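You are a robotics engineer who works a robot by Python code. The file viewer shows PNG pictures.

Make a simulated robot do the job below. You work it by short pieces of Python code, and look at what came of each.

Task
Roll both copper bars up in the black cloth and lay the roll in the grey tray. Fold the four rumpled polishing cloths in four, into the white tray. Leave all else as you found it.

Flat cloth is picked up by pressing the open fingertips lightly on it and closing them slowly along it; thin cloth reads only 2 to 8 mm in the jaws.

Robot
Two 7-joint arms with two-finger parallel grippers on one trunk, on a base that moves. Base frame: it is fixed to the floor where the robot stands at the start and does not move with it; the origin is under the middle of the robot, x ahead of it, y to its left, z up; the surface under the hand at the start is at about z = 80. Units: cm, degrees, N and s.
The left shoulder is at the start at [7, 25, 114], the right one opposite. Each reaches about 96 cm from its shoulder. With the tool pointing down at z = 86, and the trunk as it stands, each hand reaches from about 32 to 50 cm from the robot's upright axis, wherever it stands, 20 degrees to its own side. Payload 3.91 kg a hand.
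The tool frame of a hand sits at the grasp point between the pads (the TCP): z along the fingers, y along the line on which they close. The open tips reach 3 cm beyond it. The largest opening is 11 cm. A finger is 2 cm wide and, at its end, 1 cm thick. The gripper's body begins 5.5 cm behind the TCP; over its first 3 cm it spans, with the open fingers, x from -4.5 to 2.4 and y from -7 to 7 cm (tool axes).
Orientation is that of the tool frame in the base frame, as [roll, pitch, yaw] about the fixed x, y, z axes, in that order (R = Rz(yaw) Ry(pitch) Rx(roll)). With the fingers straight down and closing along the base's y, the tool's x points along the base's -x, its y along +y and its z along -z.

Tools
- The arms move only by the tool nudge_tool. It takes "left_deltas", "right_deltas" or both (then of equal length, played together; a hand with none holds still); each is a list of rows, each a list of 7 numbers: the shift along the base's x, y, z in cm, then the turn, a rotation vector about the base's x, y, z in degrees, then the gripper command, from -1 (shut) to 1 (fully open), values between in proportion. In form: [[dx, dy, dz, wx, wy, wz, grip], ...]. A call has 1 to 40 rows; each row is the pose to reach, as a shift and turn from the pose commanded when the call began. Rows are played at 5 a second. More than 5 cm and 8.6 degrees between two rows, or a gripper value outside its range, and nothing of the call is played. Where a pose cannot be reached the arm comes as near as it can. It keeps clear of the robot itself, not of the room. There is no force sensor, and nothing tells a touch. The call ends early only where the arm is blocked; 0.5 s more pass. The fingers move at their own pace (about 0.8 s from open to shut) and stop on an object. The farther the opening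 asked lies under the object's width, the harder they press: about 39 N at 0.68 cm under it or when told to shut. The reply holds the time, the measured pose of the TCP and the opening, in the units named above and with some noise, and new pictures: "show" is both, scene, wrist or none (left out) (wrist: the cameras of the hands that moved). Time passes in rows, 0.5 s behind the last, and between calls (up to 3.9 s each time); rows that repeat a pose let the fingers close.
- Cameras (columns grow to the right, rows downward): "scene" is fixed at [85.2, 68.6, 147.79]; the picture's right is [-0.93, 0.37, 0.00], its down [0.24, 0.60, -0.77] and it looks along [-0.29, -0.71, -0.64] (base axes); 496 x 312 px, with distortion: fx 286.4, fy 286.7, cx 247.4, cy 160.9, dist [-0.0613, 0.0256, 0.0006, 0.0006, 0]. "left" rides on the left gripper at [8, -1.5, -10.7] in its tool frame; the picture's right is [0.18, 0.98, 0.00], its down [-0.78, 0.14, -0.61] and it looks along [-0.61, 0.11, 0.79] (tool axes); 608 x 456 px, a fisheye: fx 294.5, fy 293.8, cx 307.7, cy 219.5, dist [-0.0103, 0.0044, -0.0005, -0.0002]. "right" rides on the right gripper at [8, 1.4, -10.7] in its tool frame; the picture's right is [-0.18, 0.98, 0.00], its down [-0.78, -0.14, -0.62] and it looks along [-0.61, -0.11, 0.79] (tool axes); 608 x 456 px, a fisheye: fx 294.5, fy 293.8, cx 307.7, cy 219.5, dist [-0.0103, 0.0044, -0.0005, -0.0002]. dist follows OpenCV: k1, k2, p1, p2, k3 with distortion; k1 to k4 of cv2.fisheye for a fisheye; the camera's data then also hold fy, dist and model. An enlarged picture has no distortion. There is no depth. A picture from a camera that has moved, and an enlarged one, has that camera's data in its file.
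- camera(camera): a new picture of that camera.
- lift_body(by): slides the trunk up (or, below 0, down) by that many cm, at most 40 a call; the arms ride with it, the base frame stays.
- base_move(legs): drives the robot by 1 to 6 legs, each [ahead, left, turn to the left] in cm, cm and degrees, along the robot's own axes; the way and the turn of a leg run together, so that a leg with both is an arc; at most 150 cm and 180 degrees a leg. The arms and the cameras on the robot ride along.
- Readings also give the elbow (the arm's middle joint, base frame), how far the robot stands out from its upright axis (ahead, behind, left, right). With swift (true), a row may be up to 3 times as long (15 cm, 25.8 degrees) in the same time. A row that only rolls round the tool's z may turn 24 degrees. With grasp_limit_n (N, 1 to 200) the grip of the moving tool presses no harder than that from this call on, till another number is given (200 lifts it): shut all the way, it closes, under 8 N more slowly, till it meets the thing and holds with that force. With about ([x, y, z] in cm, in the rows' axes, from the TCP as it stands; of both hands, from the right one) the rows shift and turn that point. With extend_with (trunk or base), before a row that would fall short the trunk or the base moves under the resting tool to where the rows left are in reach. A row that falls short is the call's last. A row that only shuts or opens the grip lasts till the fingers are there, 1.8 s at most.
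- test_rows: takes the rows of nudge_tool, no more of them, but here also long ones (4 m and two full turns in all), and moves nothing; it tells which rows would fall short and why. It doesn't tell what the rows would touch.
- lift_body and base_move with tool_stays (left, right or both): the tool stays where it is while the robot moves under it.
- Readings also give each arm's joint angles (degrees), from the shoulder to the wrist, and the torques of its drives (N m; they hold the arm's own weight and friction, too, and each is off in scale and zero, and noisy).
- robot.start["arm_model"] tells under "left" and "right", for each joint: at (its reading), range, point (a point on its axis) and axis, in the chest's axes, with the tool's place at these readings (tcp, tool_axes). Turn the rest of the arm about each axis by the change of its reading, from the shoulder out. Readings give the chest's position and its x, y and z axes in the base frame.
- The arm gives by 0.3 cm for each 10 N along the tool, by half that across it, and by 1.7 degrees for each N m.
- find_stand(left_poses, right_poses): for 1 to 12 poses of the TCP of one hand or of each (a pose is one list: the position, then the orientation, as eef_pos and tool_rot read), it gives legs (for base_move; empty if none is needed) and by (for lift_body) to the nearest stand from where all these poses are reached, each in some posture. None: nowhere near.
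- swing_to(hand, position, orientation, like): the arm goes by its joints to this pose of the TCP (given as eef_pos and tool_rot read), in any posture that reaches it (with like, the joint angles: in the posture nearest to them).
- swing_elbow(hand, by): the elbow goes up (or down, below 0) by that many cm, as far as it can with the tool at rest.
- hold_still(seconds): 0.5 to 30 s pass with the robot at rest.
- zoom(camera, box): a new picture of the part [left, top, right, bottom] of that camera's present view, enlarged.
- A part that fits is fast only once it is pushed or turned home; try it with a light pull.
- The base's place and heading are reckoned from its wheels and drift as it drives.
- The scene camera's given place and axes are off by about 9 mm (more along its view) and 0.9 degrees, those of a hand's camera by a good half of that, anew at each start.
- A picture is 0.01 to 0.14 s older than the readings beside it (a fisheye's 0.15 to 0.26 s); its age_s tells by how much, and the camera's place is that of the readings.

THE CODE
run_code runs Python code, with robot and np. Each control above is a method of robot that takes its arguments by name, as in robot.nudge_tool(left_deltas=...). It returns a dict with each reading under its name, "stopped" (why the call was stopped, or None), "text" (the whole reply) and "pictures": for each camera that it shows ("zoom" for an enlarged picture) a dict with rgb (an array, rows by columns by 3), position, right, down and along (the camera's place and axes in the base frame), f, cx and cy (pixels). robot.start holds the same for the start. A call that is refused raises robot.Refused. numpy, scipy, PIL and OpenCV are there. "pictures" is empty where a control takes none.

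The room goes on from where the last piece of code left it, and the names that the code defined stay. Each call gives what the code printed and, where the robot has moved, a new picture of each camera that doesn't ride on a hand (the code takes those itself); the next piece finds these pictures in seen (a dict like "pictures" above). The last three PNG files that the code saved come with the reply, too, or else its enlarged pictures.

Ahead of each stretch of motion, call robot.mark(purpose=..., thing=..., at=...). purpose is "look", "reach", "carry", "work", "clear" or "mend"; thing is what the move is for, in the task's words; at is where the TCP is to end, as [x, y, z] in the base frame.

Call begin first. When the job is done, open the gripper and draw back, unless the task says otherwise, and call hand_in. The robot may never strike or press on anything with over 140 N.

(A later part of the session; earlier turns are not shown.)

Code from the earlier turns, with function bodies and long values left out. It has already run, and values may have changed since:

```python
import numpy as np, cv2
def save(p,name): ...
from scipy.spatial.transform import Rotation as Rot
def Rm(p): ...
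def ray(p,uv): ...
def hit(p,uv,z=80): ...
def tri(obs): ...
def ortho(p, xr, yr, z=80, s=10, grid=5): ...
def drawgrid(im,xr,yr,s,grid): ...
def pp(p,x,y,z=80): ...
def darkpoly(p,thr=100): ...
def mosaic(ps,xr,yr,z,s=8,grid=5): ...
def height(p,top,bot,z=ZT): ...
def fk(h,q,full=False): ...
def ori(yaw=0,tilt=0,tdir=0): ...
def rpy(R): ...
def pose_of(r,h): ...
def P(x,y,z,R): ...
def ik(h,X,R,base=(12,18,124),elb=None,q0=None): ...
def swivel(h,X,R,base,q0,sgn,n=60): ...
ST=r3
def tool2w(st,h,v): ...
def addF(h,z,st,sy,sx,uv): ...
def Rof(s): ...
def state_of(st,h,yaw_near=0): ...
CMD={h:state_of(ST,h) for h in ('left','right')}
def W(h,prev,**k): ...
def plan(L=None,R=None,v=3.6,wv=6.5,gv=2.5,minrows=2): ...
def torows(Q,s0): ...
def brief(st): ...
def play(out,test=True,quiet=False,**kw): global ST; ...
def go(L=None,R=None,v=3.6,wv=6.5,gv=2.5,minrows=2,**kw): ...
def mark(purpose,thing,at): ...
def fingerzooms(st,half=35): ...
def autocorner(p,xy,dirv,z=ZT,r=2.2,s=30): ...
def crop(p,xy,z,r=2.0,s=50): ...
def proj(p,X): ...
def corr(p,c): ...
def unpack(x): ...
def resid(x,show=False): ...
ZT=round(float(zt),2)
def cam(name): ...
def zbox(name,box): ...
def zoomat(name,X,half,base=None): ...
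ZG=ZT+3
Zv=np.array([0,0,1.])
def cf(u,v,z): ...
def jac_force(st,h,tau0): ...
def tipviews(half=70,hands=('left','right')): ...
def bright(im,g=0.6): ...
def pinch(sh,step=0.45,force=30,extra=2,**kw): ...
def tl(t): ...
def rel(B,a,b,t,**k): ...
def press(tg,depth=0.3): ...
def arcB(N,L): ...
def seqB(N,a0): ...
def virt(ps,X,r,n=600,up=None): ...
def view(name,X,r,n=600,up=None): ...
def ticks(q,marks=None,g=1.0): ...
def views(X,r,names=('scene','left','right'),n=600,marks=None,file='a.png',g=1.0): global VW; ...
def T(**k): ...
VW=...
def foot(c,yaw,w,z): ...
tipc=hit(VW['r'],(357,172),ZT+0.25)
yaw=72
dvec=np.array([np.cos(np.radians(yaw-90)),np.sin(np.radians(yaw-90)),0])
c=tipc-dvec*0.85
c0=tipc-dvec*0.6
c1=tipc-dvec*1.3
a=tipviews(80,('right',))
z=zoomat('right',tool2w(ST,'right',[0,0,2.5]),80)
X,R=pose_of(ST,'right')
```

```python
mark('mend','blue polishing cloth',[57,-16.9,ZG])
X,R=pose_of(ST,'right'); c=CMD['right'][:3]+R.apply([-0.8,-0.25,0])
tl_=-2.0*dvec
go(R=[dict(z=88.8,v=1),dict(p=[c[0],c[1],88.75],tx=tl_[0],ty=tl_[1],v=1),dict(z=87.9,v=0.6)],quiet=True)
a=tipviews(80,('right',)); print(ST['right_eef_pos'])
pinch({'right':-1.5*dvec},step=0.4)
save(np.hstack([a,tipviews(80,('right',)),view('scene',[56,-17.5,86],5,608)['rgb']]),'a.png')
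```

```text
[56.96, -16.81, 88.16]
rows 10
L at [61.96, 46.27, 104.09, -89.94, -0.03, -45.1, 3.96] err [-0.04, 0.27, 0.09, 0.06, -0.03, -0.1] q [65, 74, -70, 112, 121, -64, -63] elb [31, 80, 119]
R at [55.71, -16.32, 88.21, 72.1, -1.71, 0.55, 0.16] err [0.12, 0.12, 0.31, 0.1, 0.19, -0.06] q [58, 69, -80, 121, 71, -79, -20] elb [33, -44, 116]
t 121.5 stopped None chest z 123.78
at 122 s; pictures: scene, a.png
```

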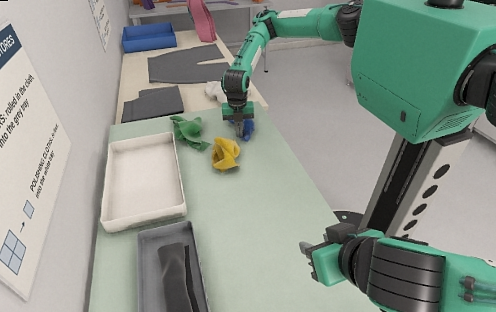

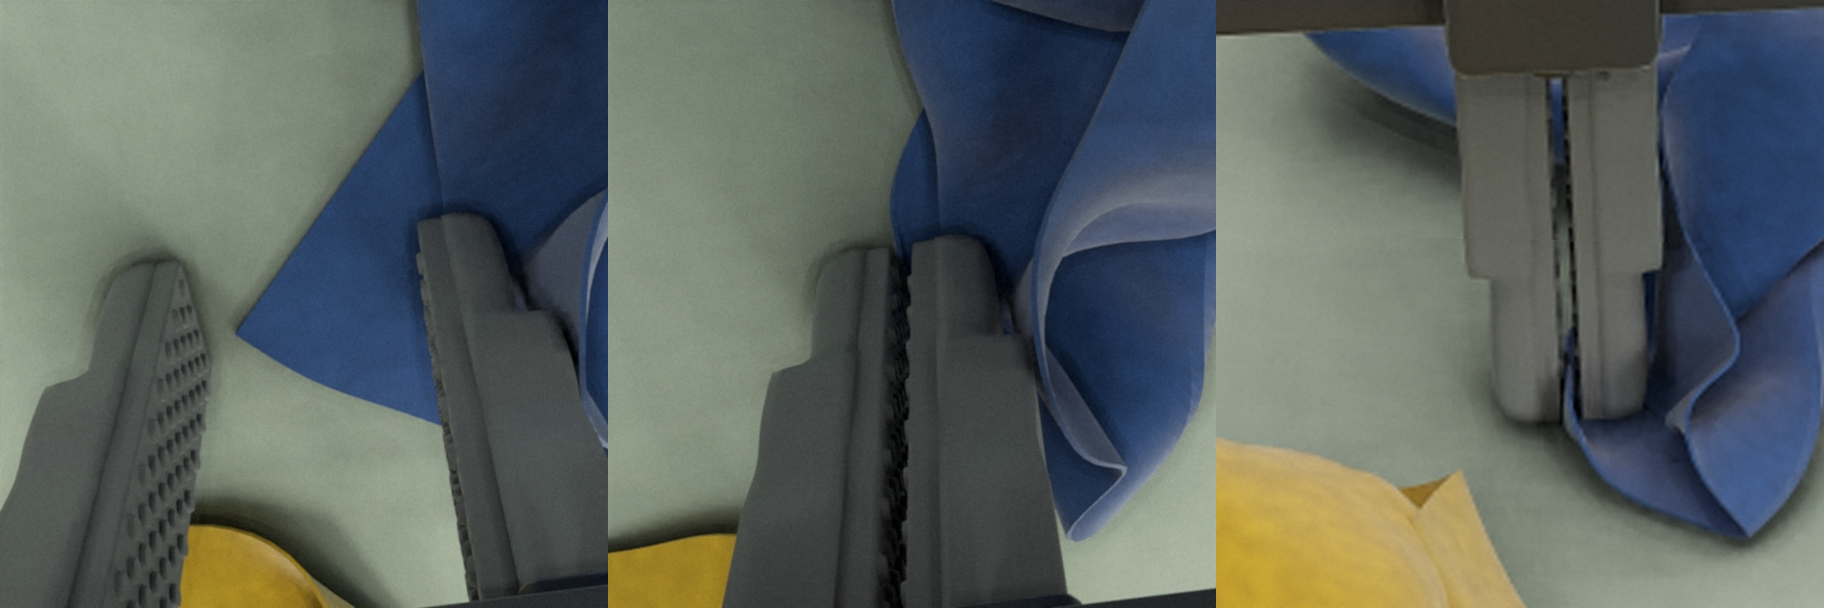

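```python
mark('carry','blue polishing cloth',[57,6,128])
wp=[dict(z=92,tx=0,ty=0,v=2),dict(p=[53,-18,106],yaw=80,ty=5),dict(p=[52,-14,120],yaw=85,ty=18),dict(p=[54,-4,127.5],ty=28,v=3),dict(p=[57,6,128],ty=30,v=2.2)]
go(R=wp,v=4)
robot.hold_still(seconds=1.0)
views([57,7,106],24,names=('scene','left'),n=800)
```

```text
rows 20
L at [61.94, 46.28, 104.07, -89.94, -0.03, -45.1, 3.96] err [-0.06, 0.28, 0.07, 0.06, -0.03, -0.1] q [64, 74, -70, 112, 121, -63, -63] elb [31, 80, 119]
R at [57.03, 6.01, 128.01, 85.07, -0.07, 29.83, 0.16] err [0.03, 0.01, 0.01, 0.07, -0.07, -0.17] q [94, 46, -60, 118, 116, -88, -6] elb [48, -35, 127]
t 126.8 stopped None chest z 123.85
at 130 s; pictures: scene, a.png
```

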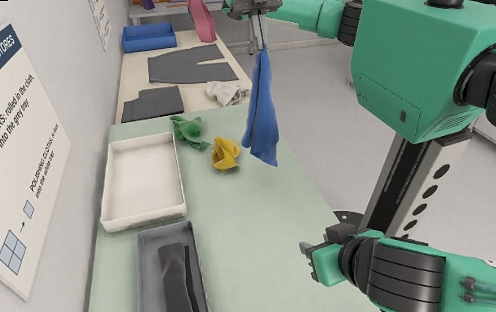

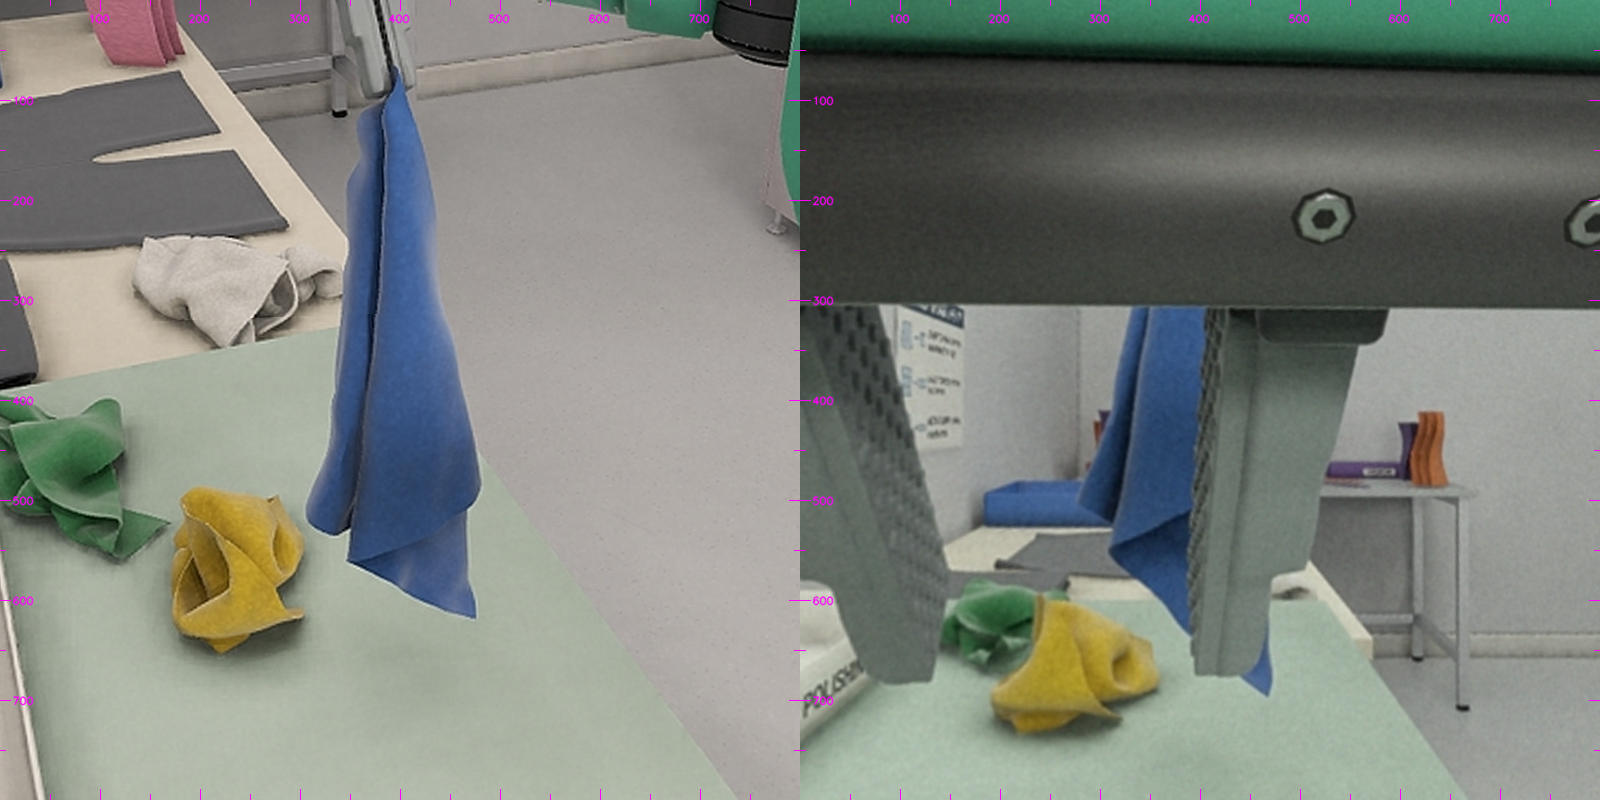

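```python
Cb=T(s=(475,618),l=(470,696)); print('pinch to bottom',np.linalg.norm(Cb-tool2w(ST,'right',[0,0,3])))
views([58,7,99],10,names=('scene','left','right'),n=600,g=0.7)
views([57.5,7,117],10,names=('scene','right'),n=600,g=0.7,file='b.png')
views([58,7,99],10,names=('scene','left','right'),n=600,g=0.7);
```

```text
[52.93  9.55 89.19] miss [0.28 0.28]
pinch to bottom 36.51002681807149
at 130 s; pictures: b.png, a.png
```

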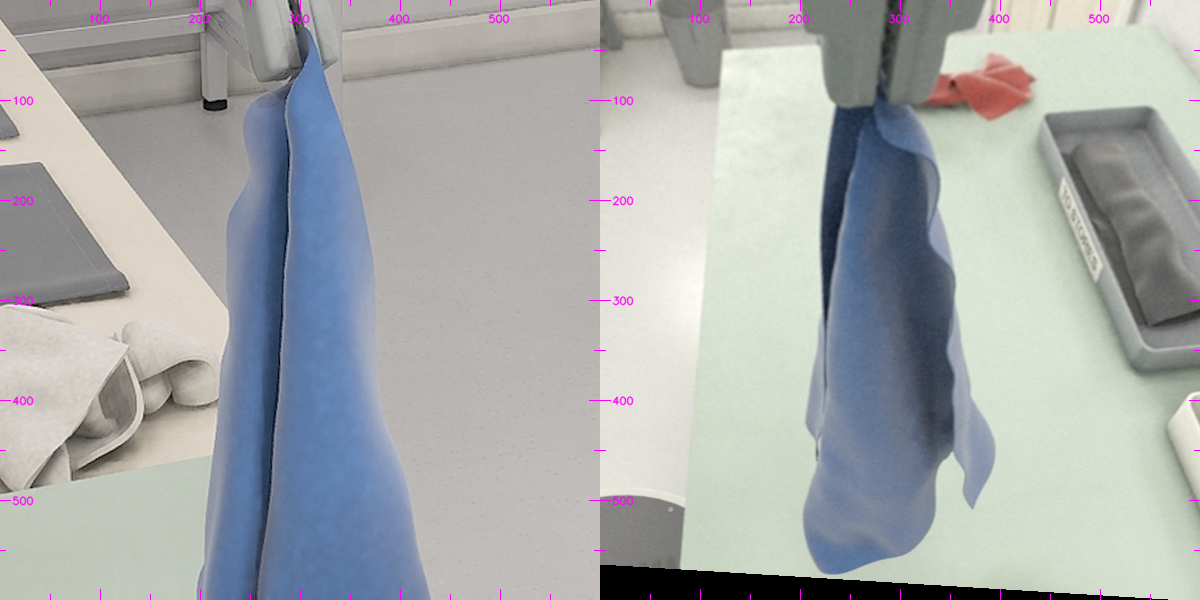

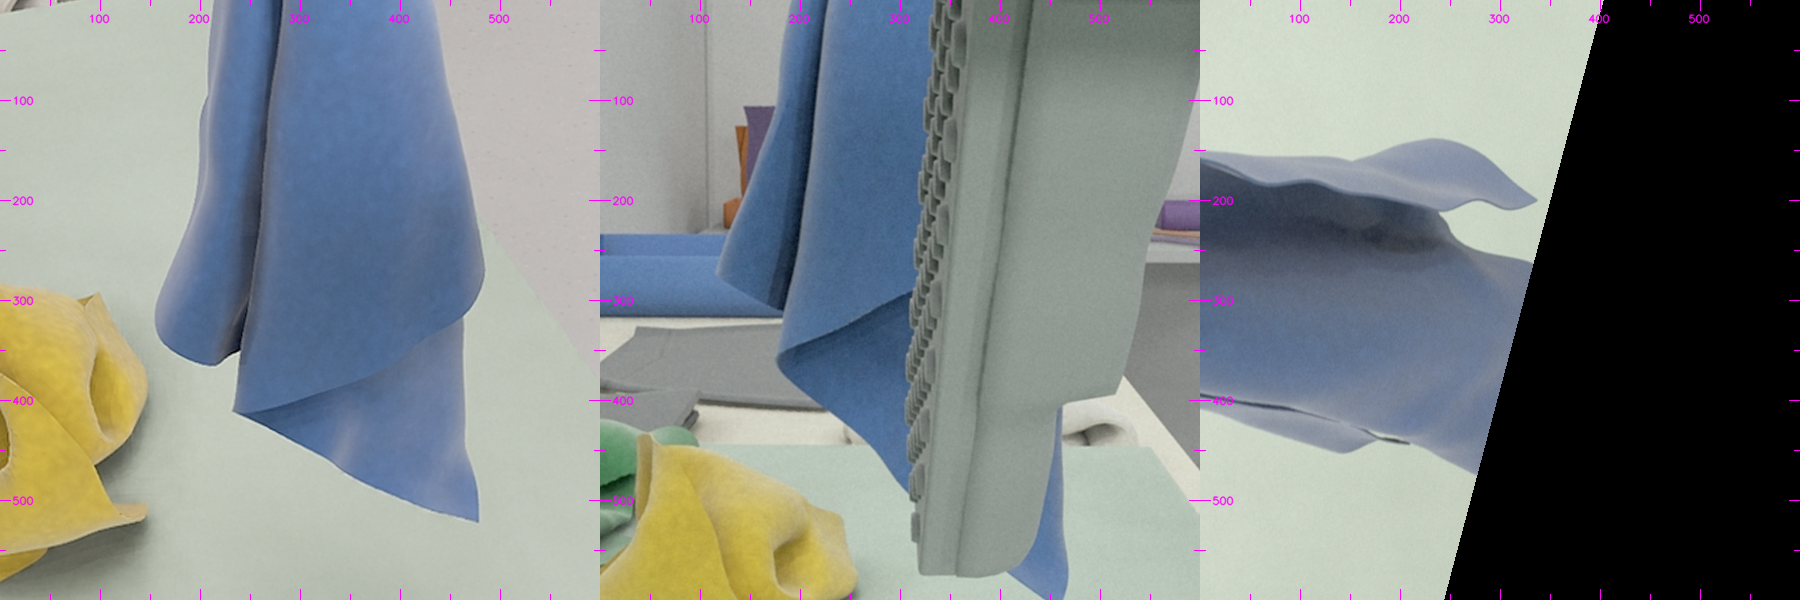

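```python
zt_=zbox('right',[230,0,400,170])
q=virt([cam('right'),zt_],[57,5,100],9,800,up=[1,0,0])
A_=tool2w(ST,'right',[0,0,3]); print(A_,q['position'])
save(np.hstack([ticks(q,g=0.7),cv2.resize(bright(zt_['rgb'],0.7),(800,800))]),'a.png')
def onsphere(p,uv,C,r):
    d=ray(p,uv)[0]; o=p['position']-C; b=d@o; t=-b+np.sqrt(b*b-(o@o-r*r)); return p['position']+t*d
for L_ in (24,26): print(onsphere(VW['r'],(336,200),A_,L_),onsphere(VW['r'],(140,452),A_,L_))
T(s=(157,335),l=(117,272),r=(240,140)); T(s=(235,412),l=(178,360))
```

```text
[ 57.02640908   7.50220725 125.40744268] [ 54.8356939   -5.75719006 133.5476495 ]
[ 60.75944547   4.77669516 101.85673095] [ 53.04320248  11.28559497 102.04465084]
[61.14075162  5.45475113 99.81681727] [ 52.93721806  12.29328162 100.18197691]
[ 63.64   8.64 100.2 ] miss [0.14 0.32 0.34]
[61.84 10.21 97.64] miss [0.19 0.19]
at 130 s; pictures: a.png
```

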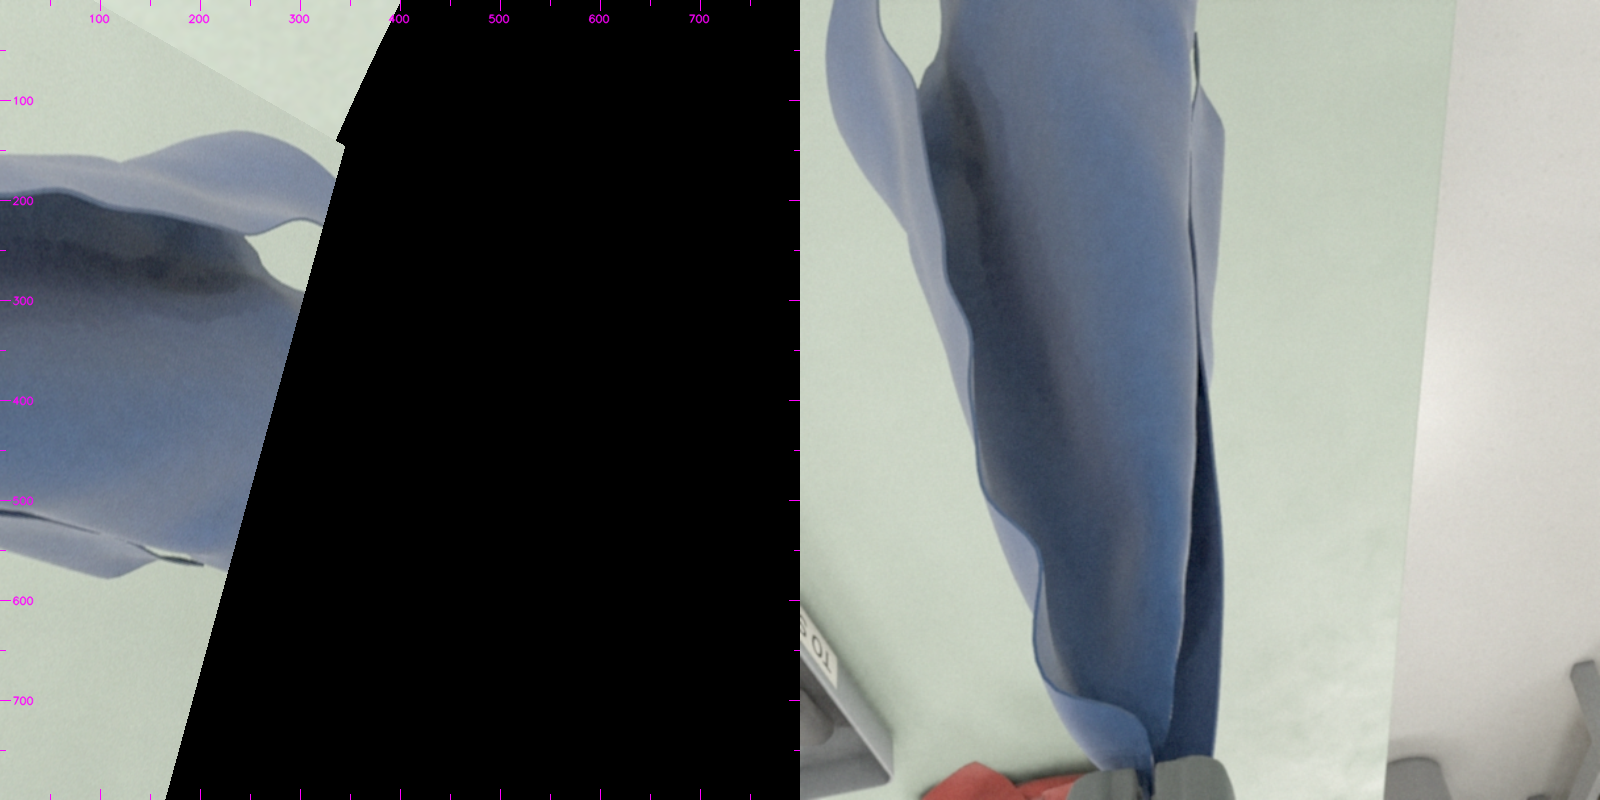

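```python
mark('carry','blue polishing cloth',[64,12,128])
go(R=[dict(p=[64,12,128],yaw=-62,tx=8,ty=15)],wv=7.5)
robot.hold_still(seconds=1.0)
views([63,13,100],11,names=('scene','left','right'),n=600,g=0.7);
```

```text
rows 23
L at [61.94, 46.33, 104.05, -89.94, -0.03, -45.1, 3.96] err [-0.06, 0.33, 0.05, 0.06, -0.03, -0.1] q [67, 74, -73, 112, 122, -63, -64] elb [31, 80, 120]
R at [63.98, 12.07, 128.02, -62.07, 7.9, 14.93, 0.16] err [-0.02, 0.07, 0.02, -0.07, -0.1, -0.07] q [114, 33, -85, 106, 110, -85, 138] elb [50, -28, 138]
t 134.6 stopped None chest z 123.84
at 137 s; pictures: scene, a.png
```

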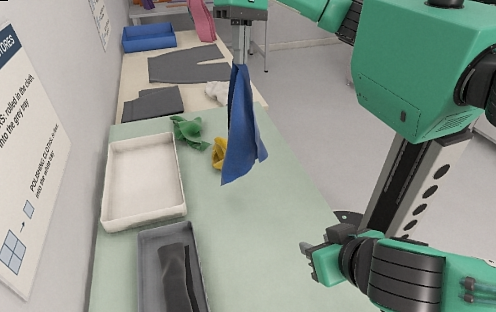

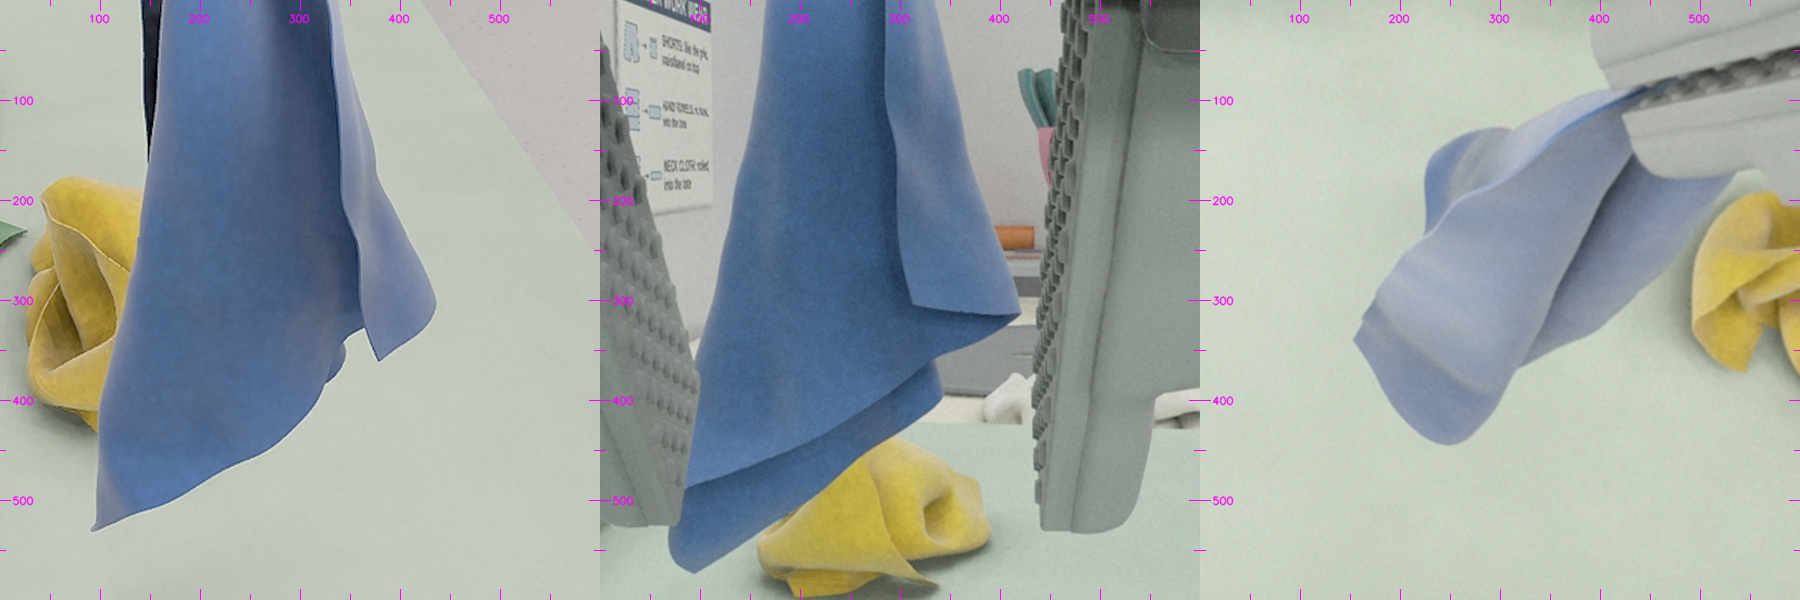

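```python
D=T(s=(379,361),l=(312,304),r=(153,341)); Lp_=T(s=(437,305),l=(420,314),r=(250,444)); M1=T(s=(408,343),l=(365,312),r=(195,410))
A_=tool2w(ST,'right',[0,0,3]); print('A',A_,np.linalg.norm(A_-D))
T(s=(365,327),l=(335,358)); T(s=(280,443),l=(200,447)); T(s=(92,531),l=(60,495))
E1=T(s=(358,260),l=(298,215)); 
for az in (-90,-70,-50):
  for t in (65,80):
    s=np.array([0,0,0,az,t*np.cos(np.radians(az)),t*np.sin(np.radians(az))]); R=Rof(s)
    print(az,t,ik('left',D-R.apply([0,0,1.2]),R,base=(11.9,17.5,123.8),q0=ST['left_joint angles']))
```

```text
[ 61.95  18.18 100.62] miss [0.21 0.42 0.5 ]
[58.25 14.79 99.74] miss [0.06 0.45 0.5 ]
[ 59.97  16.72 100.02] miss [0.33 0.66 0.98]
A [ 64.38747781  12.8406662  125.14945381] 25.2215262166399
[61.2  13.85 98.32] miss [0.58 0.58]
[65.64 16.25 95.73] miss [0.81 0.81]
[71.8  14.52 92.89] miss [0.13 0.13]
[ 62.49  16.14 103.55] miss [0.5 0.5]
-90 65 (array([ 62.,  45., -79., 113., 110., -34., -47.]), 0.0, array([ 45.,  70., 110.]))
-90 80 (array([ 48.,  44., -68., 110., 129., -33., -71.]), 0.0, array([ 42.,  69., 104.]))
-70 65 (array([ 40.,  41., -57., 123.,  63., -40.,  -6.]), 0.0, array([ 40.,  68., 101.]))
-70 80 (array([ 32.,  42., -55., 121.,  74., -22., -23.]), 0.0, array([36., 68., 99.]))
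-50 65 (array([ 21.,  27., -41., 130.,  30., -58.,  10.]), 0.0, array([33., 59., 91.]))
-50 80 (array([ 62.,  46., -96., 128., 155.,  35., -91.]), 0.0, array([ 45.,  70., 110.]))
at 137 s; pictures: none, as the robot has not moved
```

```python
def az_t(az,t): return dict(tx=t*np.cos(np.radians(az)),ty=t*np.sin(np.radians(az)))
mark('reach','blue polishing cloth',[59.3,16.5,101.5])
go(L=[dict(tip=[59.9,22,103.2],yaw=-95,**az_t(-95,70),w=3.6)],R=[dict(yaw=-28)],v=3)
robot.hold_still(seconds=1.0)
views([60,16,101],7,names=('scene','left','right'),n=600,g=0.7,marks={'tipL':tool2w(ST,'left',[0,0,3])});
```

```text
rows 9
L at [60.03, 24.99, 104.22, -95.01, -6.24, -69.62, 3.6] err [-0.12, 0.18, -0.01, -0.01, -0.14, 0.11] q [59, 54, -72, 116, 128, -41, -64] elb [41, 74, 111]
R at [63.99, 11.95, 127.99, -28.13, 7.74, 14.91, 0.16] err [-0.01, -0.05, -0.01, -0.13, -0.26, -0.09] q [111, 32, -81, 105, 109, -87, 105] elb [51, -27, 137]
t 139.5 stopped None chest z 123.76
at 141 s; pictures: scene, a.png
```

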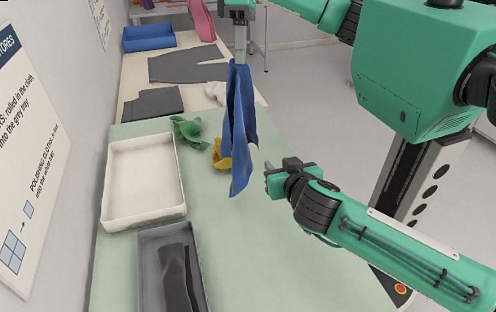

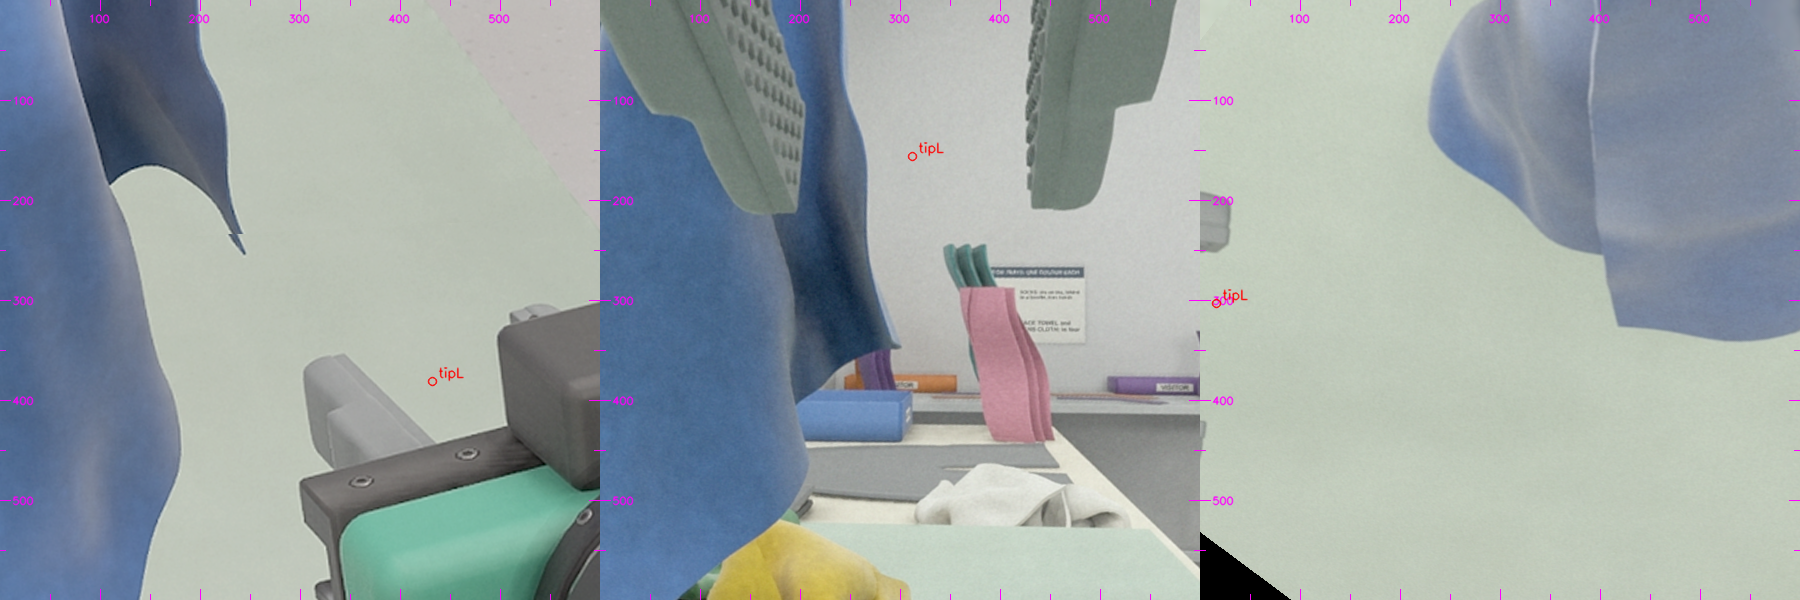

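```python
ims=[]
b=cam('left')
for i in range(6):
    z=zoomat('left',[60.3,15,100],40,b); ims.append(virt([z],[60.3,15,100],2.5,300)['rgb'])
save(np.hstack(ims),'b.png')
views([60,14,100.5],6,names=('scene','left','right'),n=600,g=0.7,marks={'tipL':tool2w(ST,'left',[0,0,3])});
```

```text
at 141 s; pictures: b.png, a.png
```

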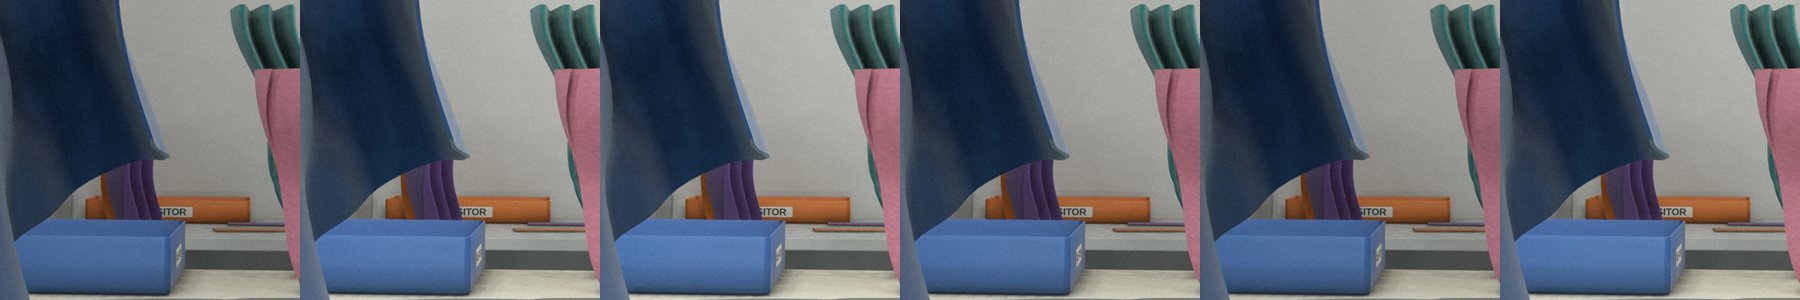

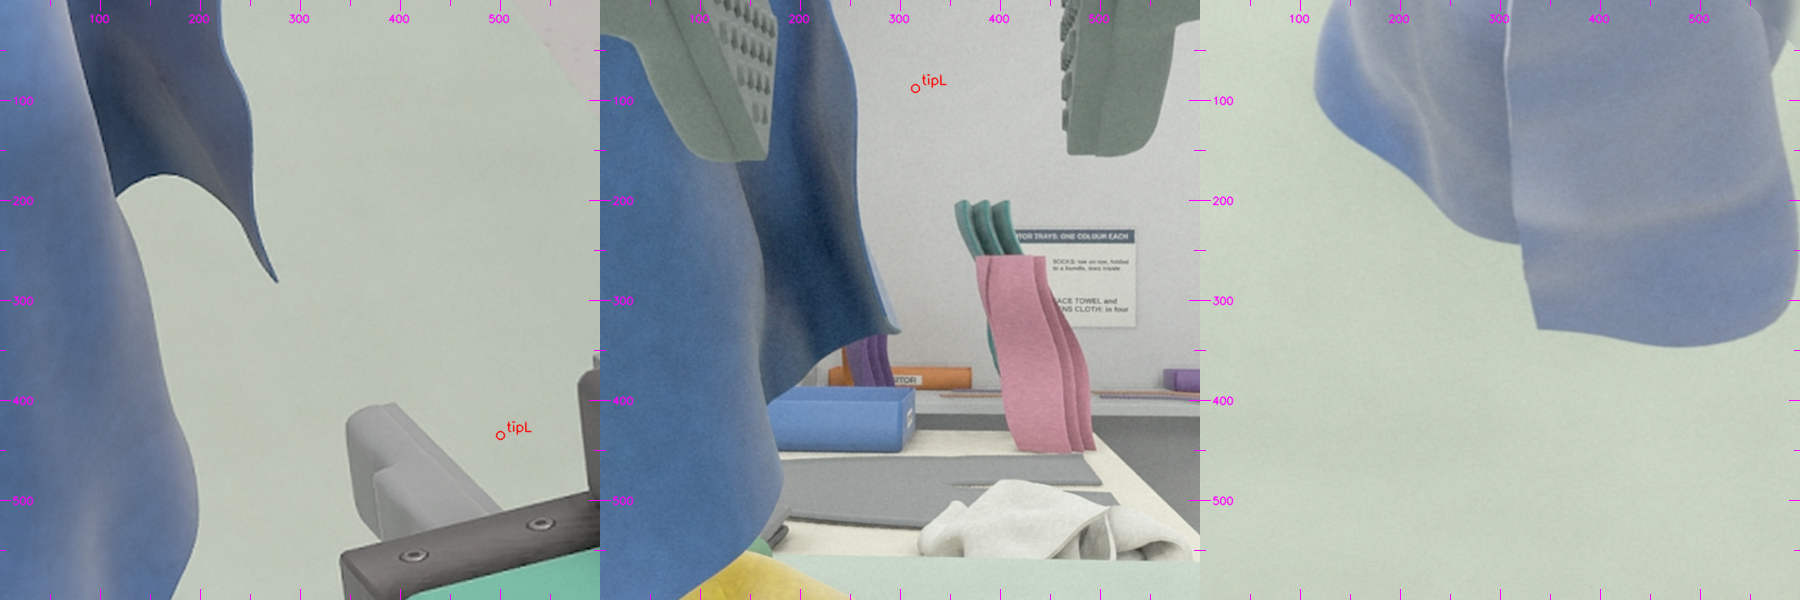

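```python
D=T(s=(277,282),l=(291,329)); D2=T(s=(277,282),l=(291,329),r=(338,329)); D3=T(l=(291,329),r=(338,329))
X,R=pose_of(ST,'left')
for d in (D,D2,D3): print(np.round(R.inv().apply(d-X),2))
for sy in (-1,1): print(sy,proj(VW['s'],tool2w(ST,'left',[-1,sy*1.93,3])),proj(VW['s'],tool2w(ST,'left',[-1,sy*2.9,3])))
```

```text
[60.06 12.74 99.97] miss [0.15 0.15]
[ 59.88  13.06 100.01] miss [0.26 0.33 0.46]
[59.83 13.23 99.88] miss [0.36 0.36]
[-0.2   1.13 12.92]
[-0.14  0.92 12.62]
[ 0.04  0.85 12.51]
-1 [593.57918949 361.00388365] [642.8508402  349.64213142]
1 [393.86021093 407.0579029 ] [342.7344041 418.8472126]
at 141 s; pictures: none, as the robot has not moved
```

```python
D=np.array([60.0,12.85,100.0])
o=dict(yaw=-83,**az_t(-83,70)); Rg=Rof([0,0,0,o['yaw'],o['tx'],o['ty']])
tg=D-Rg.apply([0.6,0.35,1.3])
go(L=[dict(p=tg-Rg.apply([0,0,5]),w=2.6,**o),dict(p=tg,v=1.4)],v=2)
X,R=pose_of(ST,'left')
views(tool2w(ST,'left',[0,0,2]),5,names=('scene','left','right'),n=600,g=0.7);
```

```text
rows 9
L at [59.46, 14.0, 101.08, -83.2, 8.3, -69.61, 2.64] err [-0.07, 0.18, 0.07, -0.2, -0.23, -0.13] q [69, 42, -92, 119, 83, -14, -16] elb [48, 67, 112]
R at [64.0, 11.9, 127.99, -28.13, 7.79, 15.0, 0.16] err [0.0, -0.1, -0.01, -0.13, -0.21, -0.0] q [111, 32, -81, 105, 109, -87, 105] elb [51, -27, 137]
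t 144.0 stopped None chest z 123.78
at 145 s; pictures: scene, a.png
```

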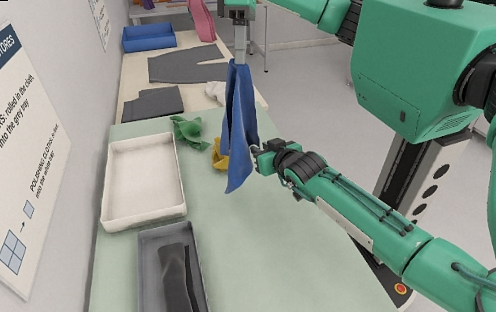

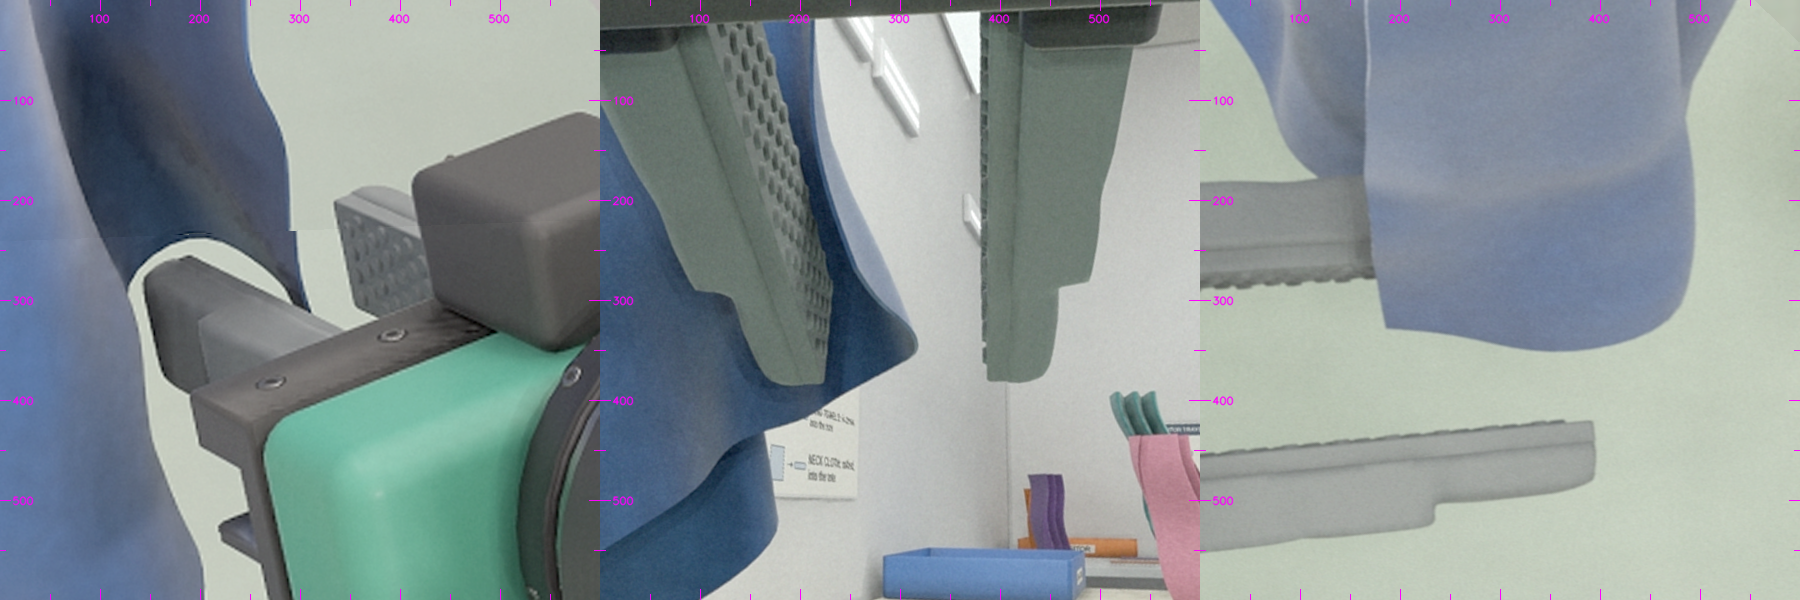

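```python
X,R=pose_of(ST,'left')
for uv in ((290,308),(317,345)):
    d=T(l=uv,r=(186,327)); print(np.round(R.inv().apply(d-X),2))
print(proj(VW['r'],tool2w(ST,'left',[-1,-1.45,3])),proj(VW['r'],tool2w(ST,'left',[1,-1.45,3])))
for zz in (0,1,2): print(zz,proj(VW['l'],tool2w(ST,'left',[0.3,0,zz])),proj(VW['r'],tool2w(ST,'left',[0.3,0,zz])),proj(VW['s'],tool2w(ST,'left',[0.3,0,zz])))
```

```text
[59.35 14.05 99.82] miss [0.08 0.08]
[ 1.2  -0.11  0.37]
[59.18 14.01 99.3 ] miss [0.13 0.13]
[ 1.69 -0.28  0.57]
[389.68593192 375.781234  ] [341.05678914 385.42054137]
0 [288.39467721 242.36306386] [181.57266238 311.87049108] [362.4602704 344.0577227]
1 [294.28018507 281.09445969] [237.94280732 306.89498821] [332.47653582 330.17905511]
2 [299.4726745  315.26523447] [293.16915799 302.02044218] [303.14671505 316.6030667 ]
at 145 s; pictures: none, as the robot has not moved
```

```python
pinch({'left':R.apply([0.3,0,-0.6])},step=0.6)
views(tool2w(ST,'left',[0,0,2]),5,names=('scene','left','right'),n=500,g=0.7);
```

```text
rows 6
L at [59.34, 14.63, 100.91, -83.08, 8.27, -69.61, 0.16] err [-0.11, 0.15, -0.02, -0.08, -0.26, -0.13] q [69, 42, -92, 119, 86, -14, -19] elb [48, 68, 113]
R at [63.99, 11.91, 127.99, -28.13, 7.79, 15.0, 0.16] err [-0.01, -0.09, -0.01, -0.13, -0.21, -0.0] q [111, 32, -81, 105, 109, -87, 105] elb [51, -27, 137]
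t 145.9 stopped None chest z 123.78
at 147 s; pictures: scene, a.png
```

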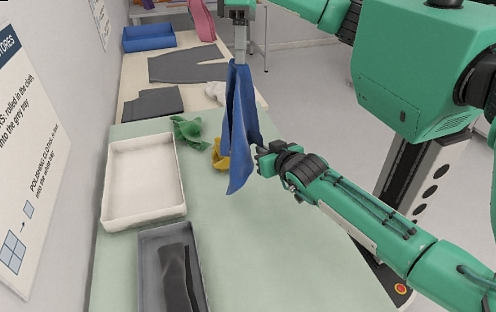

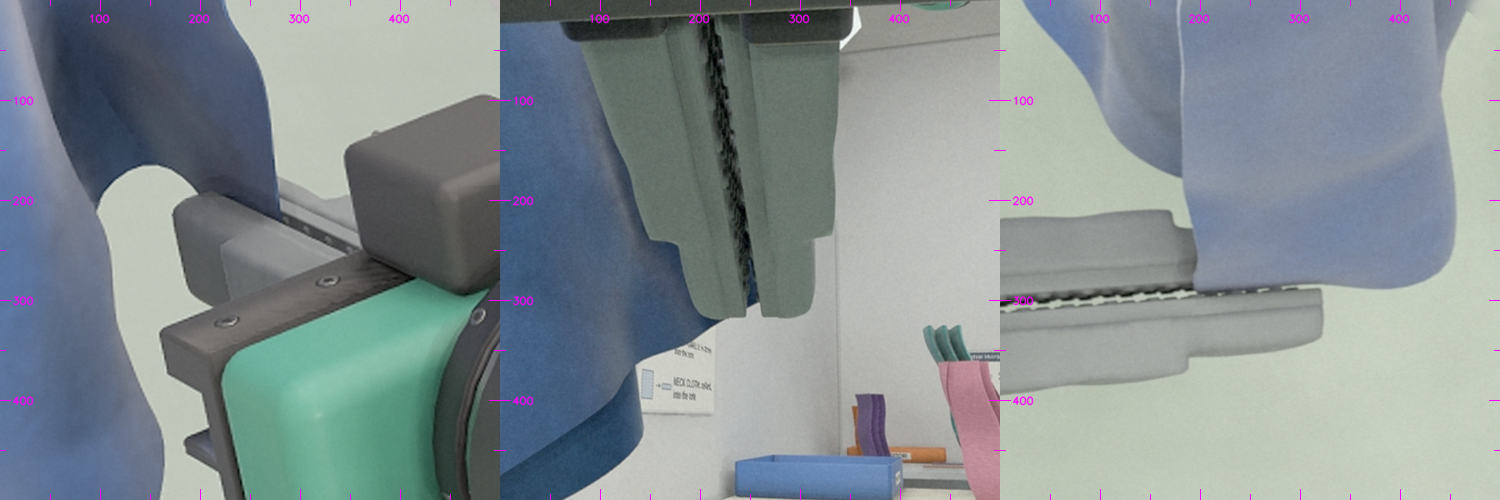

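```python
BASE=(11.9,17.5,123.8)
def ikS(h,s,q0=None): return ik(h,s[:3],Rof(s),base=BASE,q0=q0 if q0 is not None else ST[h+'_joint angles'])
for phi in (0,15):
  f=np.array([np.cos(np.radians(phi)),np.sin(np.radians(phi)),0]); g=np.array([-f[1],f[0],0])
  for a,z,t in ((0,114,0),(14,99,0),(0,86,50)):
    for h,sg,yw,q0 in (('right',-1,-75+phi,[66,24,-76,91,67,-94,140]),('left',1,-90+phi,[74,26,-92,87,76,-81,-33])):
        s=W(h,CMD[h],yaw=yw,**az_t(phi,t),tip=np.array([57,22,z])+a*f+sg*13*g); print(phi,a,h,ikS(h,s,q0))
```

```text
0 0 right (array([  85.,   29.,  -65.,  118.,   97., -112.,  165.]), 0.0, array([ 55., -25., 122.]))
0 0 left (array([  97.,   46.,  -78.,  122.,  104., -102.,  -12.]), 0.0, array([ 48.,  70., 128.]))
0 14 right (array([  73.,   26.,  -71.,   96.,   75., -102.,  141.]), 0.0, array([ 54., -23., 114.]))
0 14 left (array([ 84.,  39., -86., 100.,  85., -91., -30.]), 0.0, array([ 51.,  66., 121.]))
0 0 right (array([ 49.,  33., -98., 131.,  -5., -98., 171.]), 0.0, array([ 45., -28., 101.]))
0 0 left (array([  52.,   49., -102.,  136.,   -6.,  -87.,    8.]), 0.0, array([ 41.,  71., 107.]))
15 0 right (array([  84.,   27.,  -64.,  112.,   94., -114.,  145.]), 0.0, array([ 55., -24., 121.]))
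15 0 left (array([ 100.,   47.,  -79.,  128.,  106., -100.,    8.]), 0.0, array([ 47.,  70., 129.]))
15 14 right (array([  75.,   19.,  -73.,   87.,   75., -101.,  124.]), 0.0, array([ 56., -19., 115.]))
15 14 left (array([ 83.,  46., -86., 108.,  85., -91., -13.]), 0.0, array([ 48.,  70., 121.]))
15 0 right (array([ 47.,  40., -91., 129.,  -2., -77., 156.]), 0.0, array([ 42., -32., 102.]))
15 0 left (array([  54.,   39., -107.,  136.,   -3., -108.,   22.]), 0.0, array([ 45.,  66., 104.]))
at 147 s; pictures: none, as the robot has not moved
```

```python
def tipof(h): return CMD[h][:3]+Rof(CMD[h]).apply([0,0,3])
def spread(mid,phi,dist,yawL,yawR,lift=4,n=4,v=3.2):
    g=np.array([-np.sin(np.radians(phi)),np.cos(np.radians(phi)),0])
    a,b=tipof('left'),tipof('right'); m0=(a+b)/2; d0=a-b; l0=np.linalg.norm(d0); d0/=l0
    ax=np.cross(d0,g); ang=np.arccos(d0@g); ax/=np.linalg.norm(ax); Lw=[];Rw=[]
    for i in range(1,n+1):
        t=i/n; d=Rot.from_rotvec(ax*ang*t).apply(d0); m=m0+(np.array(mid)-m0)*t+Zv*lift*np.sin(np.pi*t)
        l=l0+(dist-l0)*t-1.5*np.sin(np.pi*t)
        for h,sg,yw,o in (('left',1,yawL,Lw),('right',-1,yawR,Rw)):
            c=CMD[h]; o.append(dict(tip=m+sg*d*l/2,yaw=c[3]+(yw-c[3])*t,tx=c[4]*(1-t),ty=c[5]*(1-t)))
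    return go(L=Lw,R=Rw,v=v)
PHI=10; f_=np.array([np.cos(np.radians(PHI)),np.sin(np.radians(PHI)),0]); g_=np.array([-f_[1],f_[0],0])
mark('work','blue polishing cloth',[54.8,34.6,117.5])
spread([57,22,114.5],PHI,25.4,-90+PHI,-75+PHI)
views([57,22,101],20,names=('scene','left','right'),n=600,g=0.7);
```

```text
rows 13
L at [54.65, 34.63, 117.55, -80.1, -0.08, -0.12, 0.16] err [-0.14, 0.12, 0.05, -0.1, -0.08, -0.12] q [113, 48, -93, 126, 110, -92, -1] elb [45, 70, 135]
R at [59.11, 9.49, 117.41, -64.9, -0.04, 0.09, 0.16] err [-0.1, -0.0, -0.09, 0.1, -0.04, 0.09] q [112, 32, -94, 114, 110, -89, 147] elb [52, -27, 137]
t 150.0 stopped None chest z 123.8
at 152 s; pictures: scene, a.png
```

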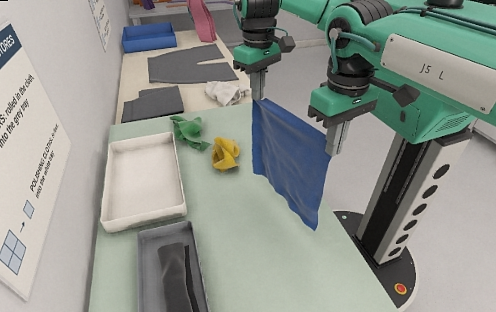

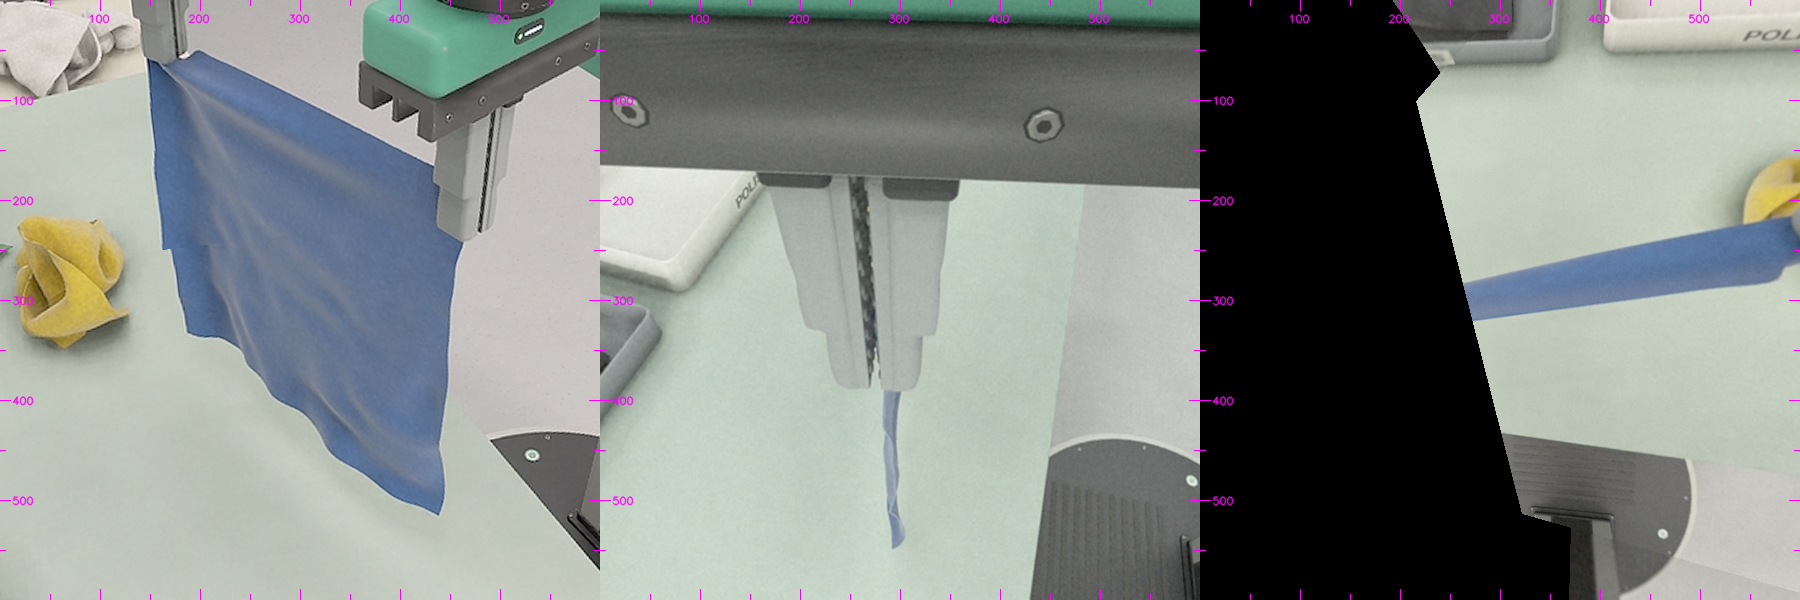

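```python
def hitplane(p,uv,P0,n):
    d=ray(p,uv)[0]; t=(P0-p['position'])@n/(d@n); return p['position']+t*d
mid=np.array([57,22,114.5])
a=view('scene',tipof('right')+g_*4-Zv*2,8); b=view('scene',tipof('left')-g_*3-Zv*1,7); c=view('right',tipof('right')+g_*1.5,6)
d=view('scene',[57,22,100],20,600)
save(np.vstack([np.hstack([ticks(q,g=0.7) for q in (a,b)]),np.hstack([ticks(q,g=0.7) for q in (c,d)])]),'a.png'); VW={'s':d}
```

```text
at 152 s; pictures: a.png
```

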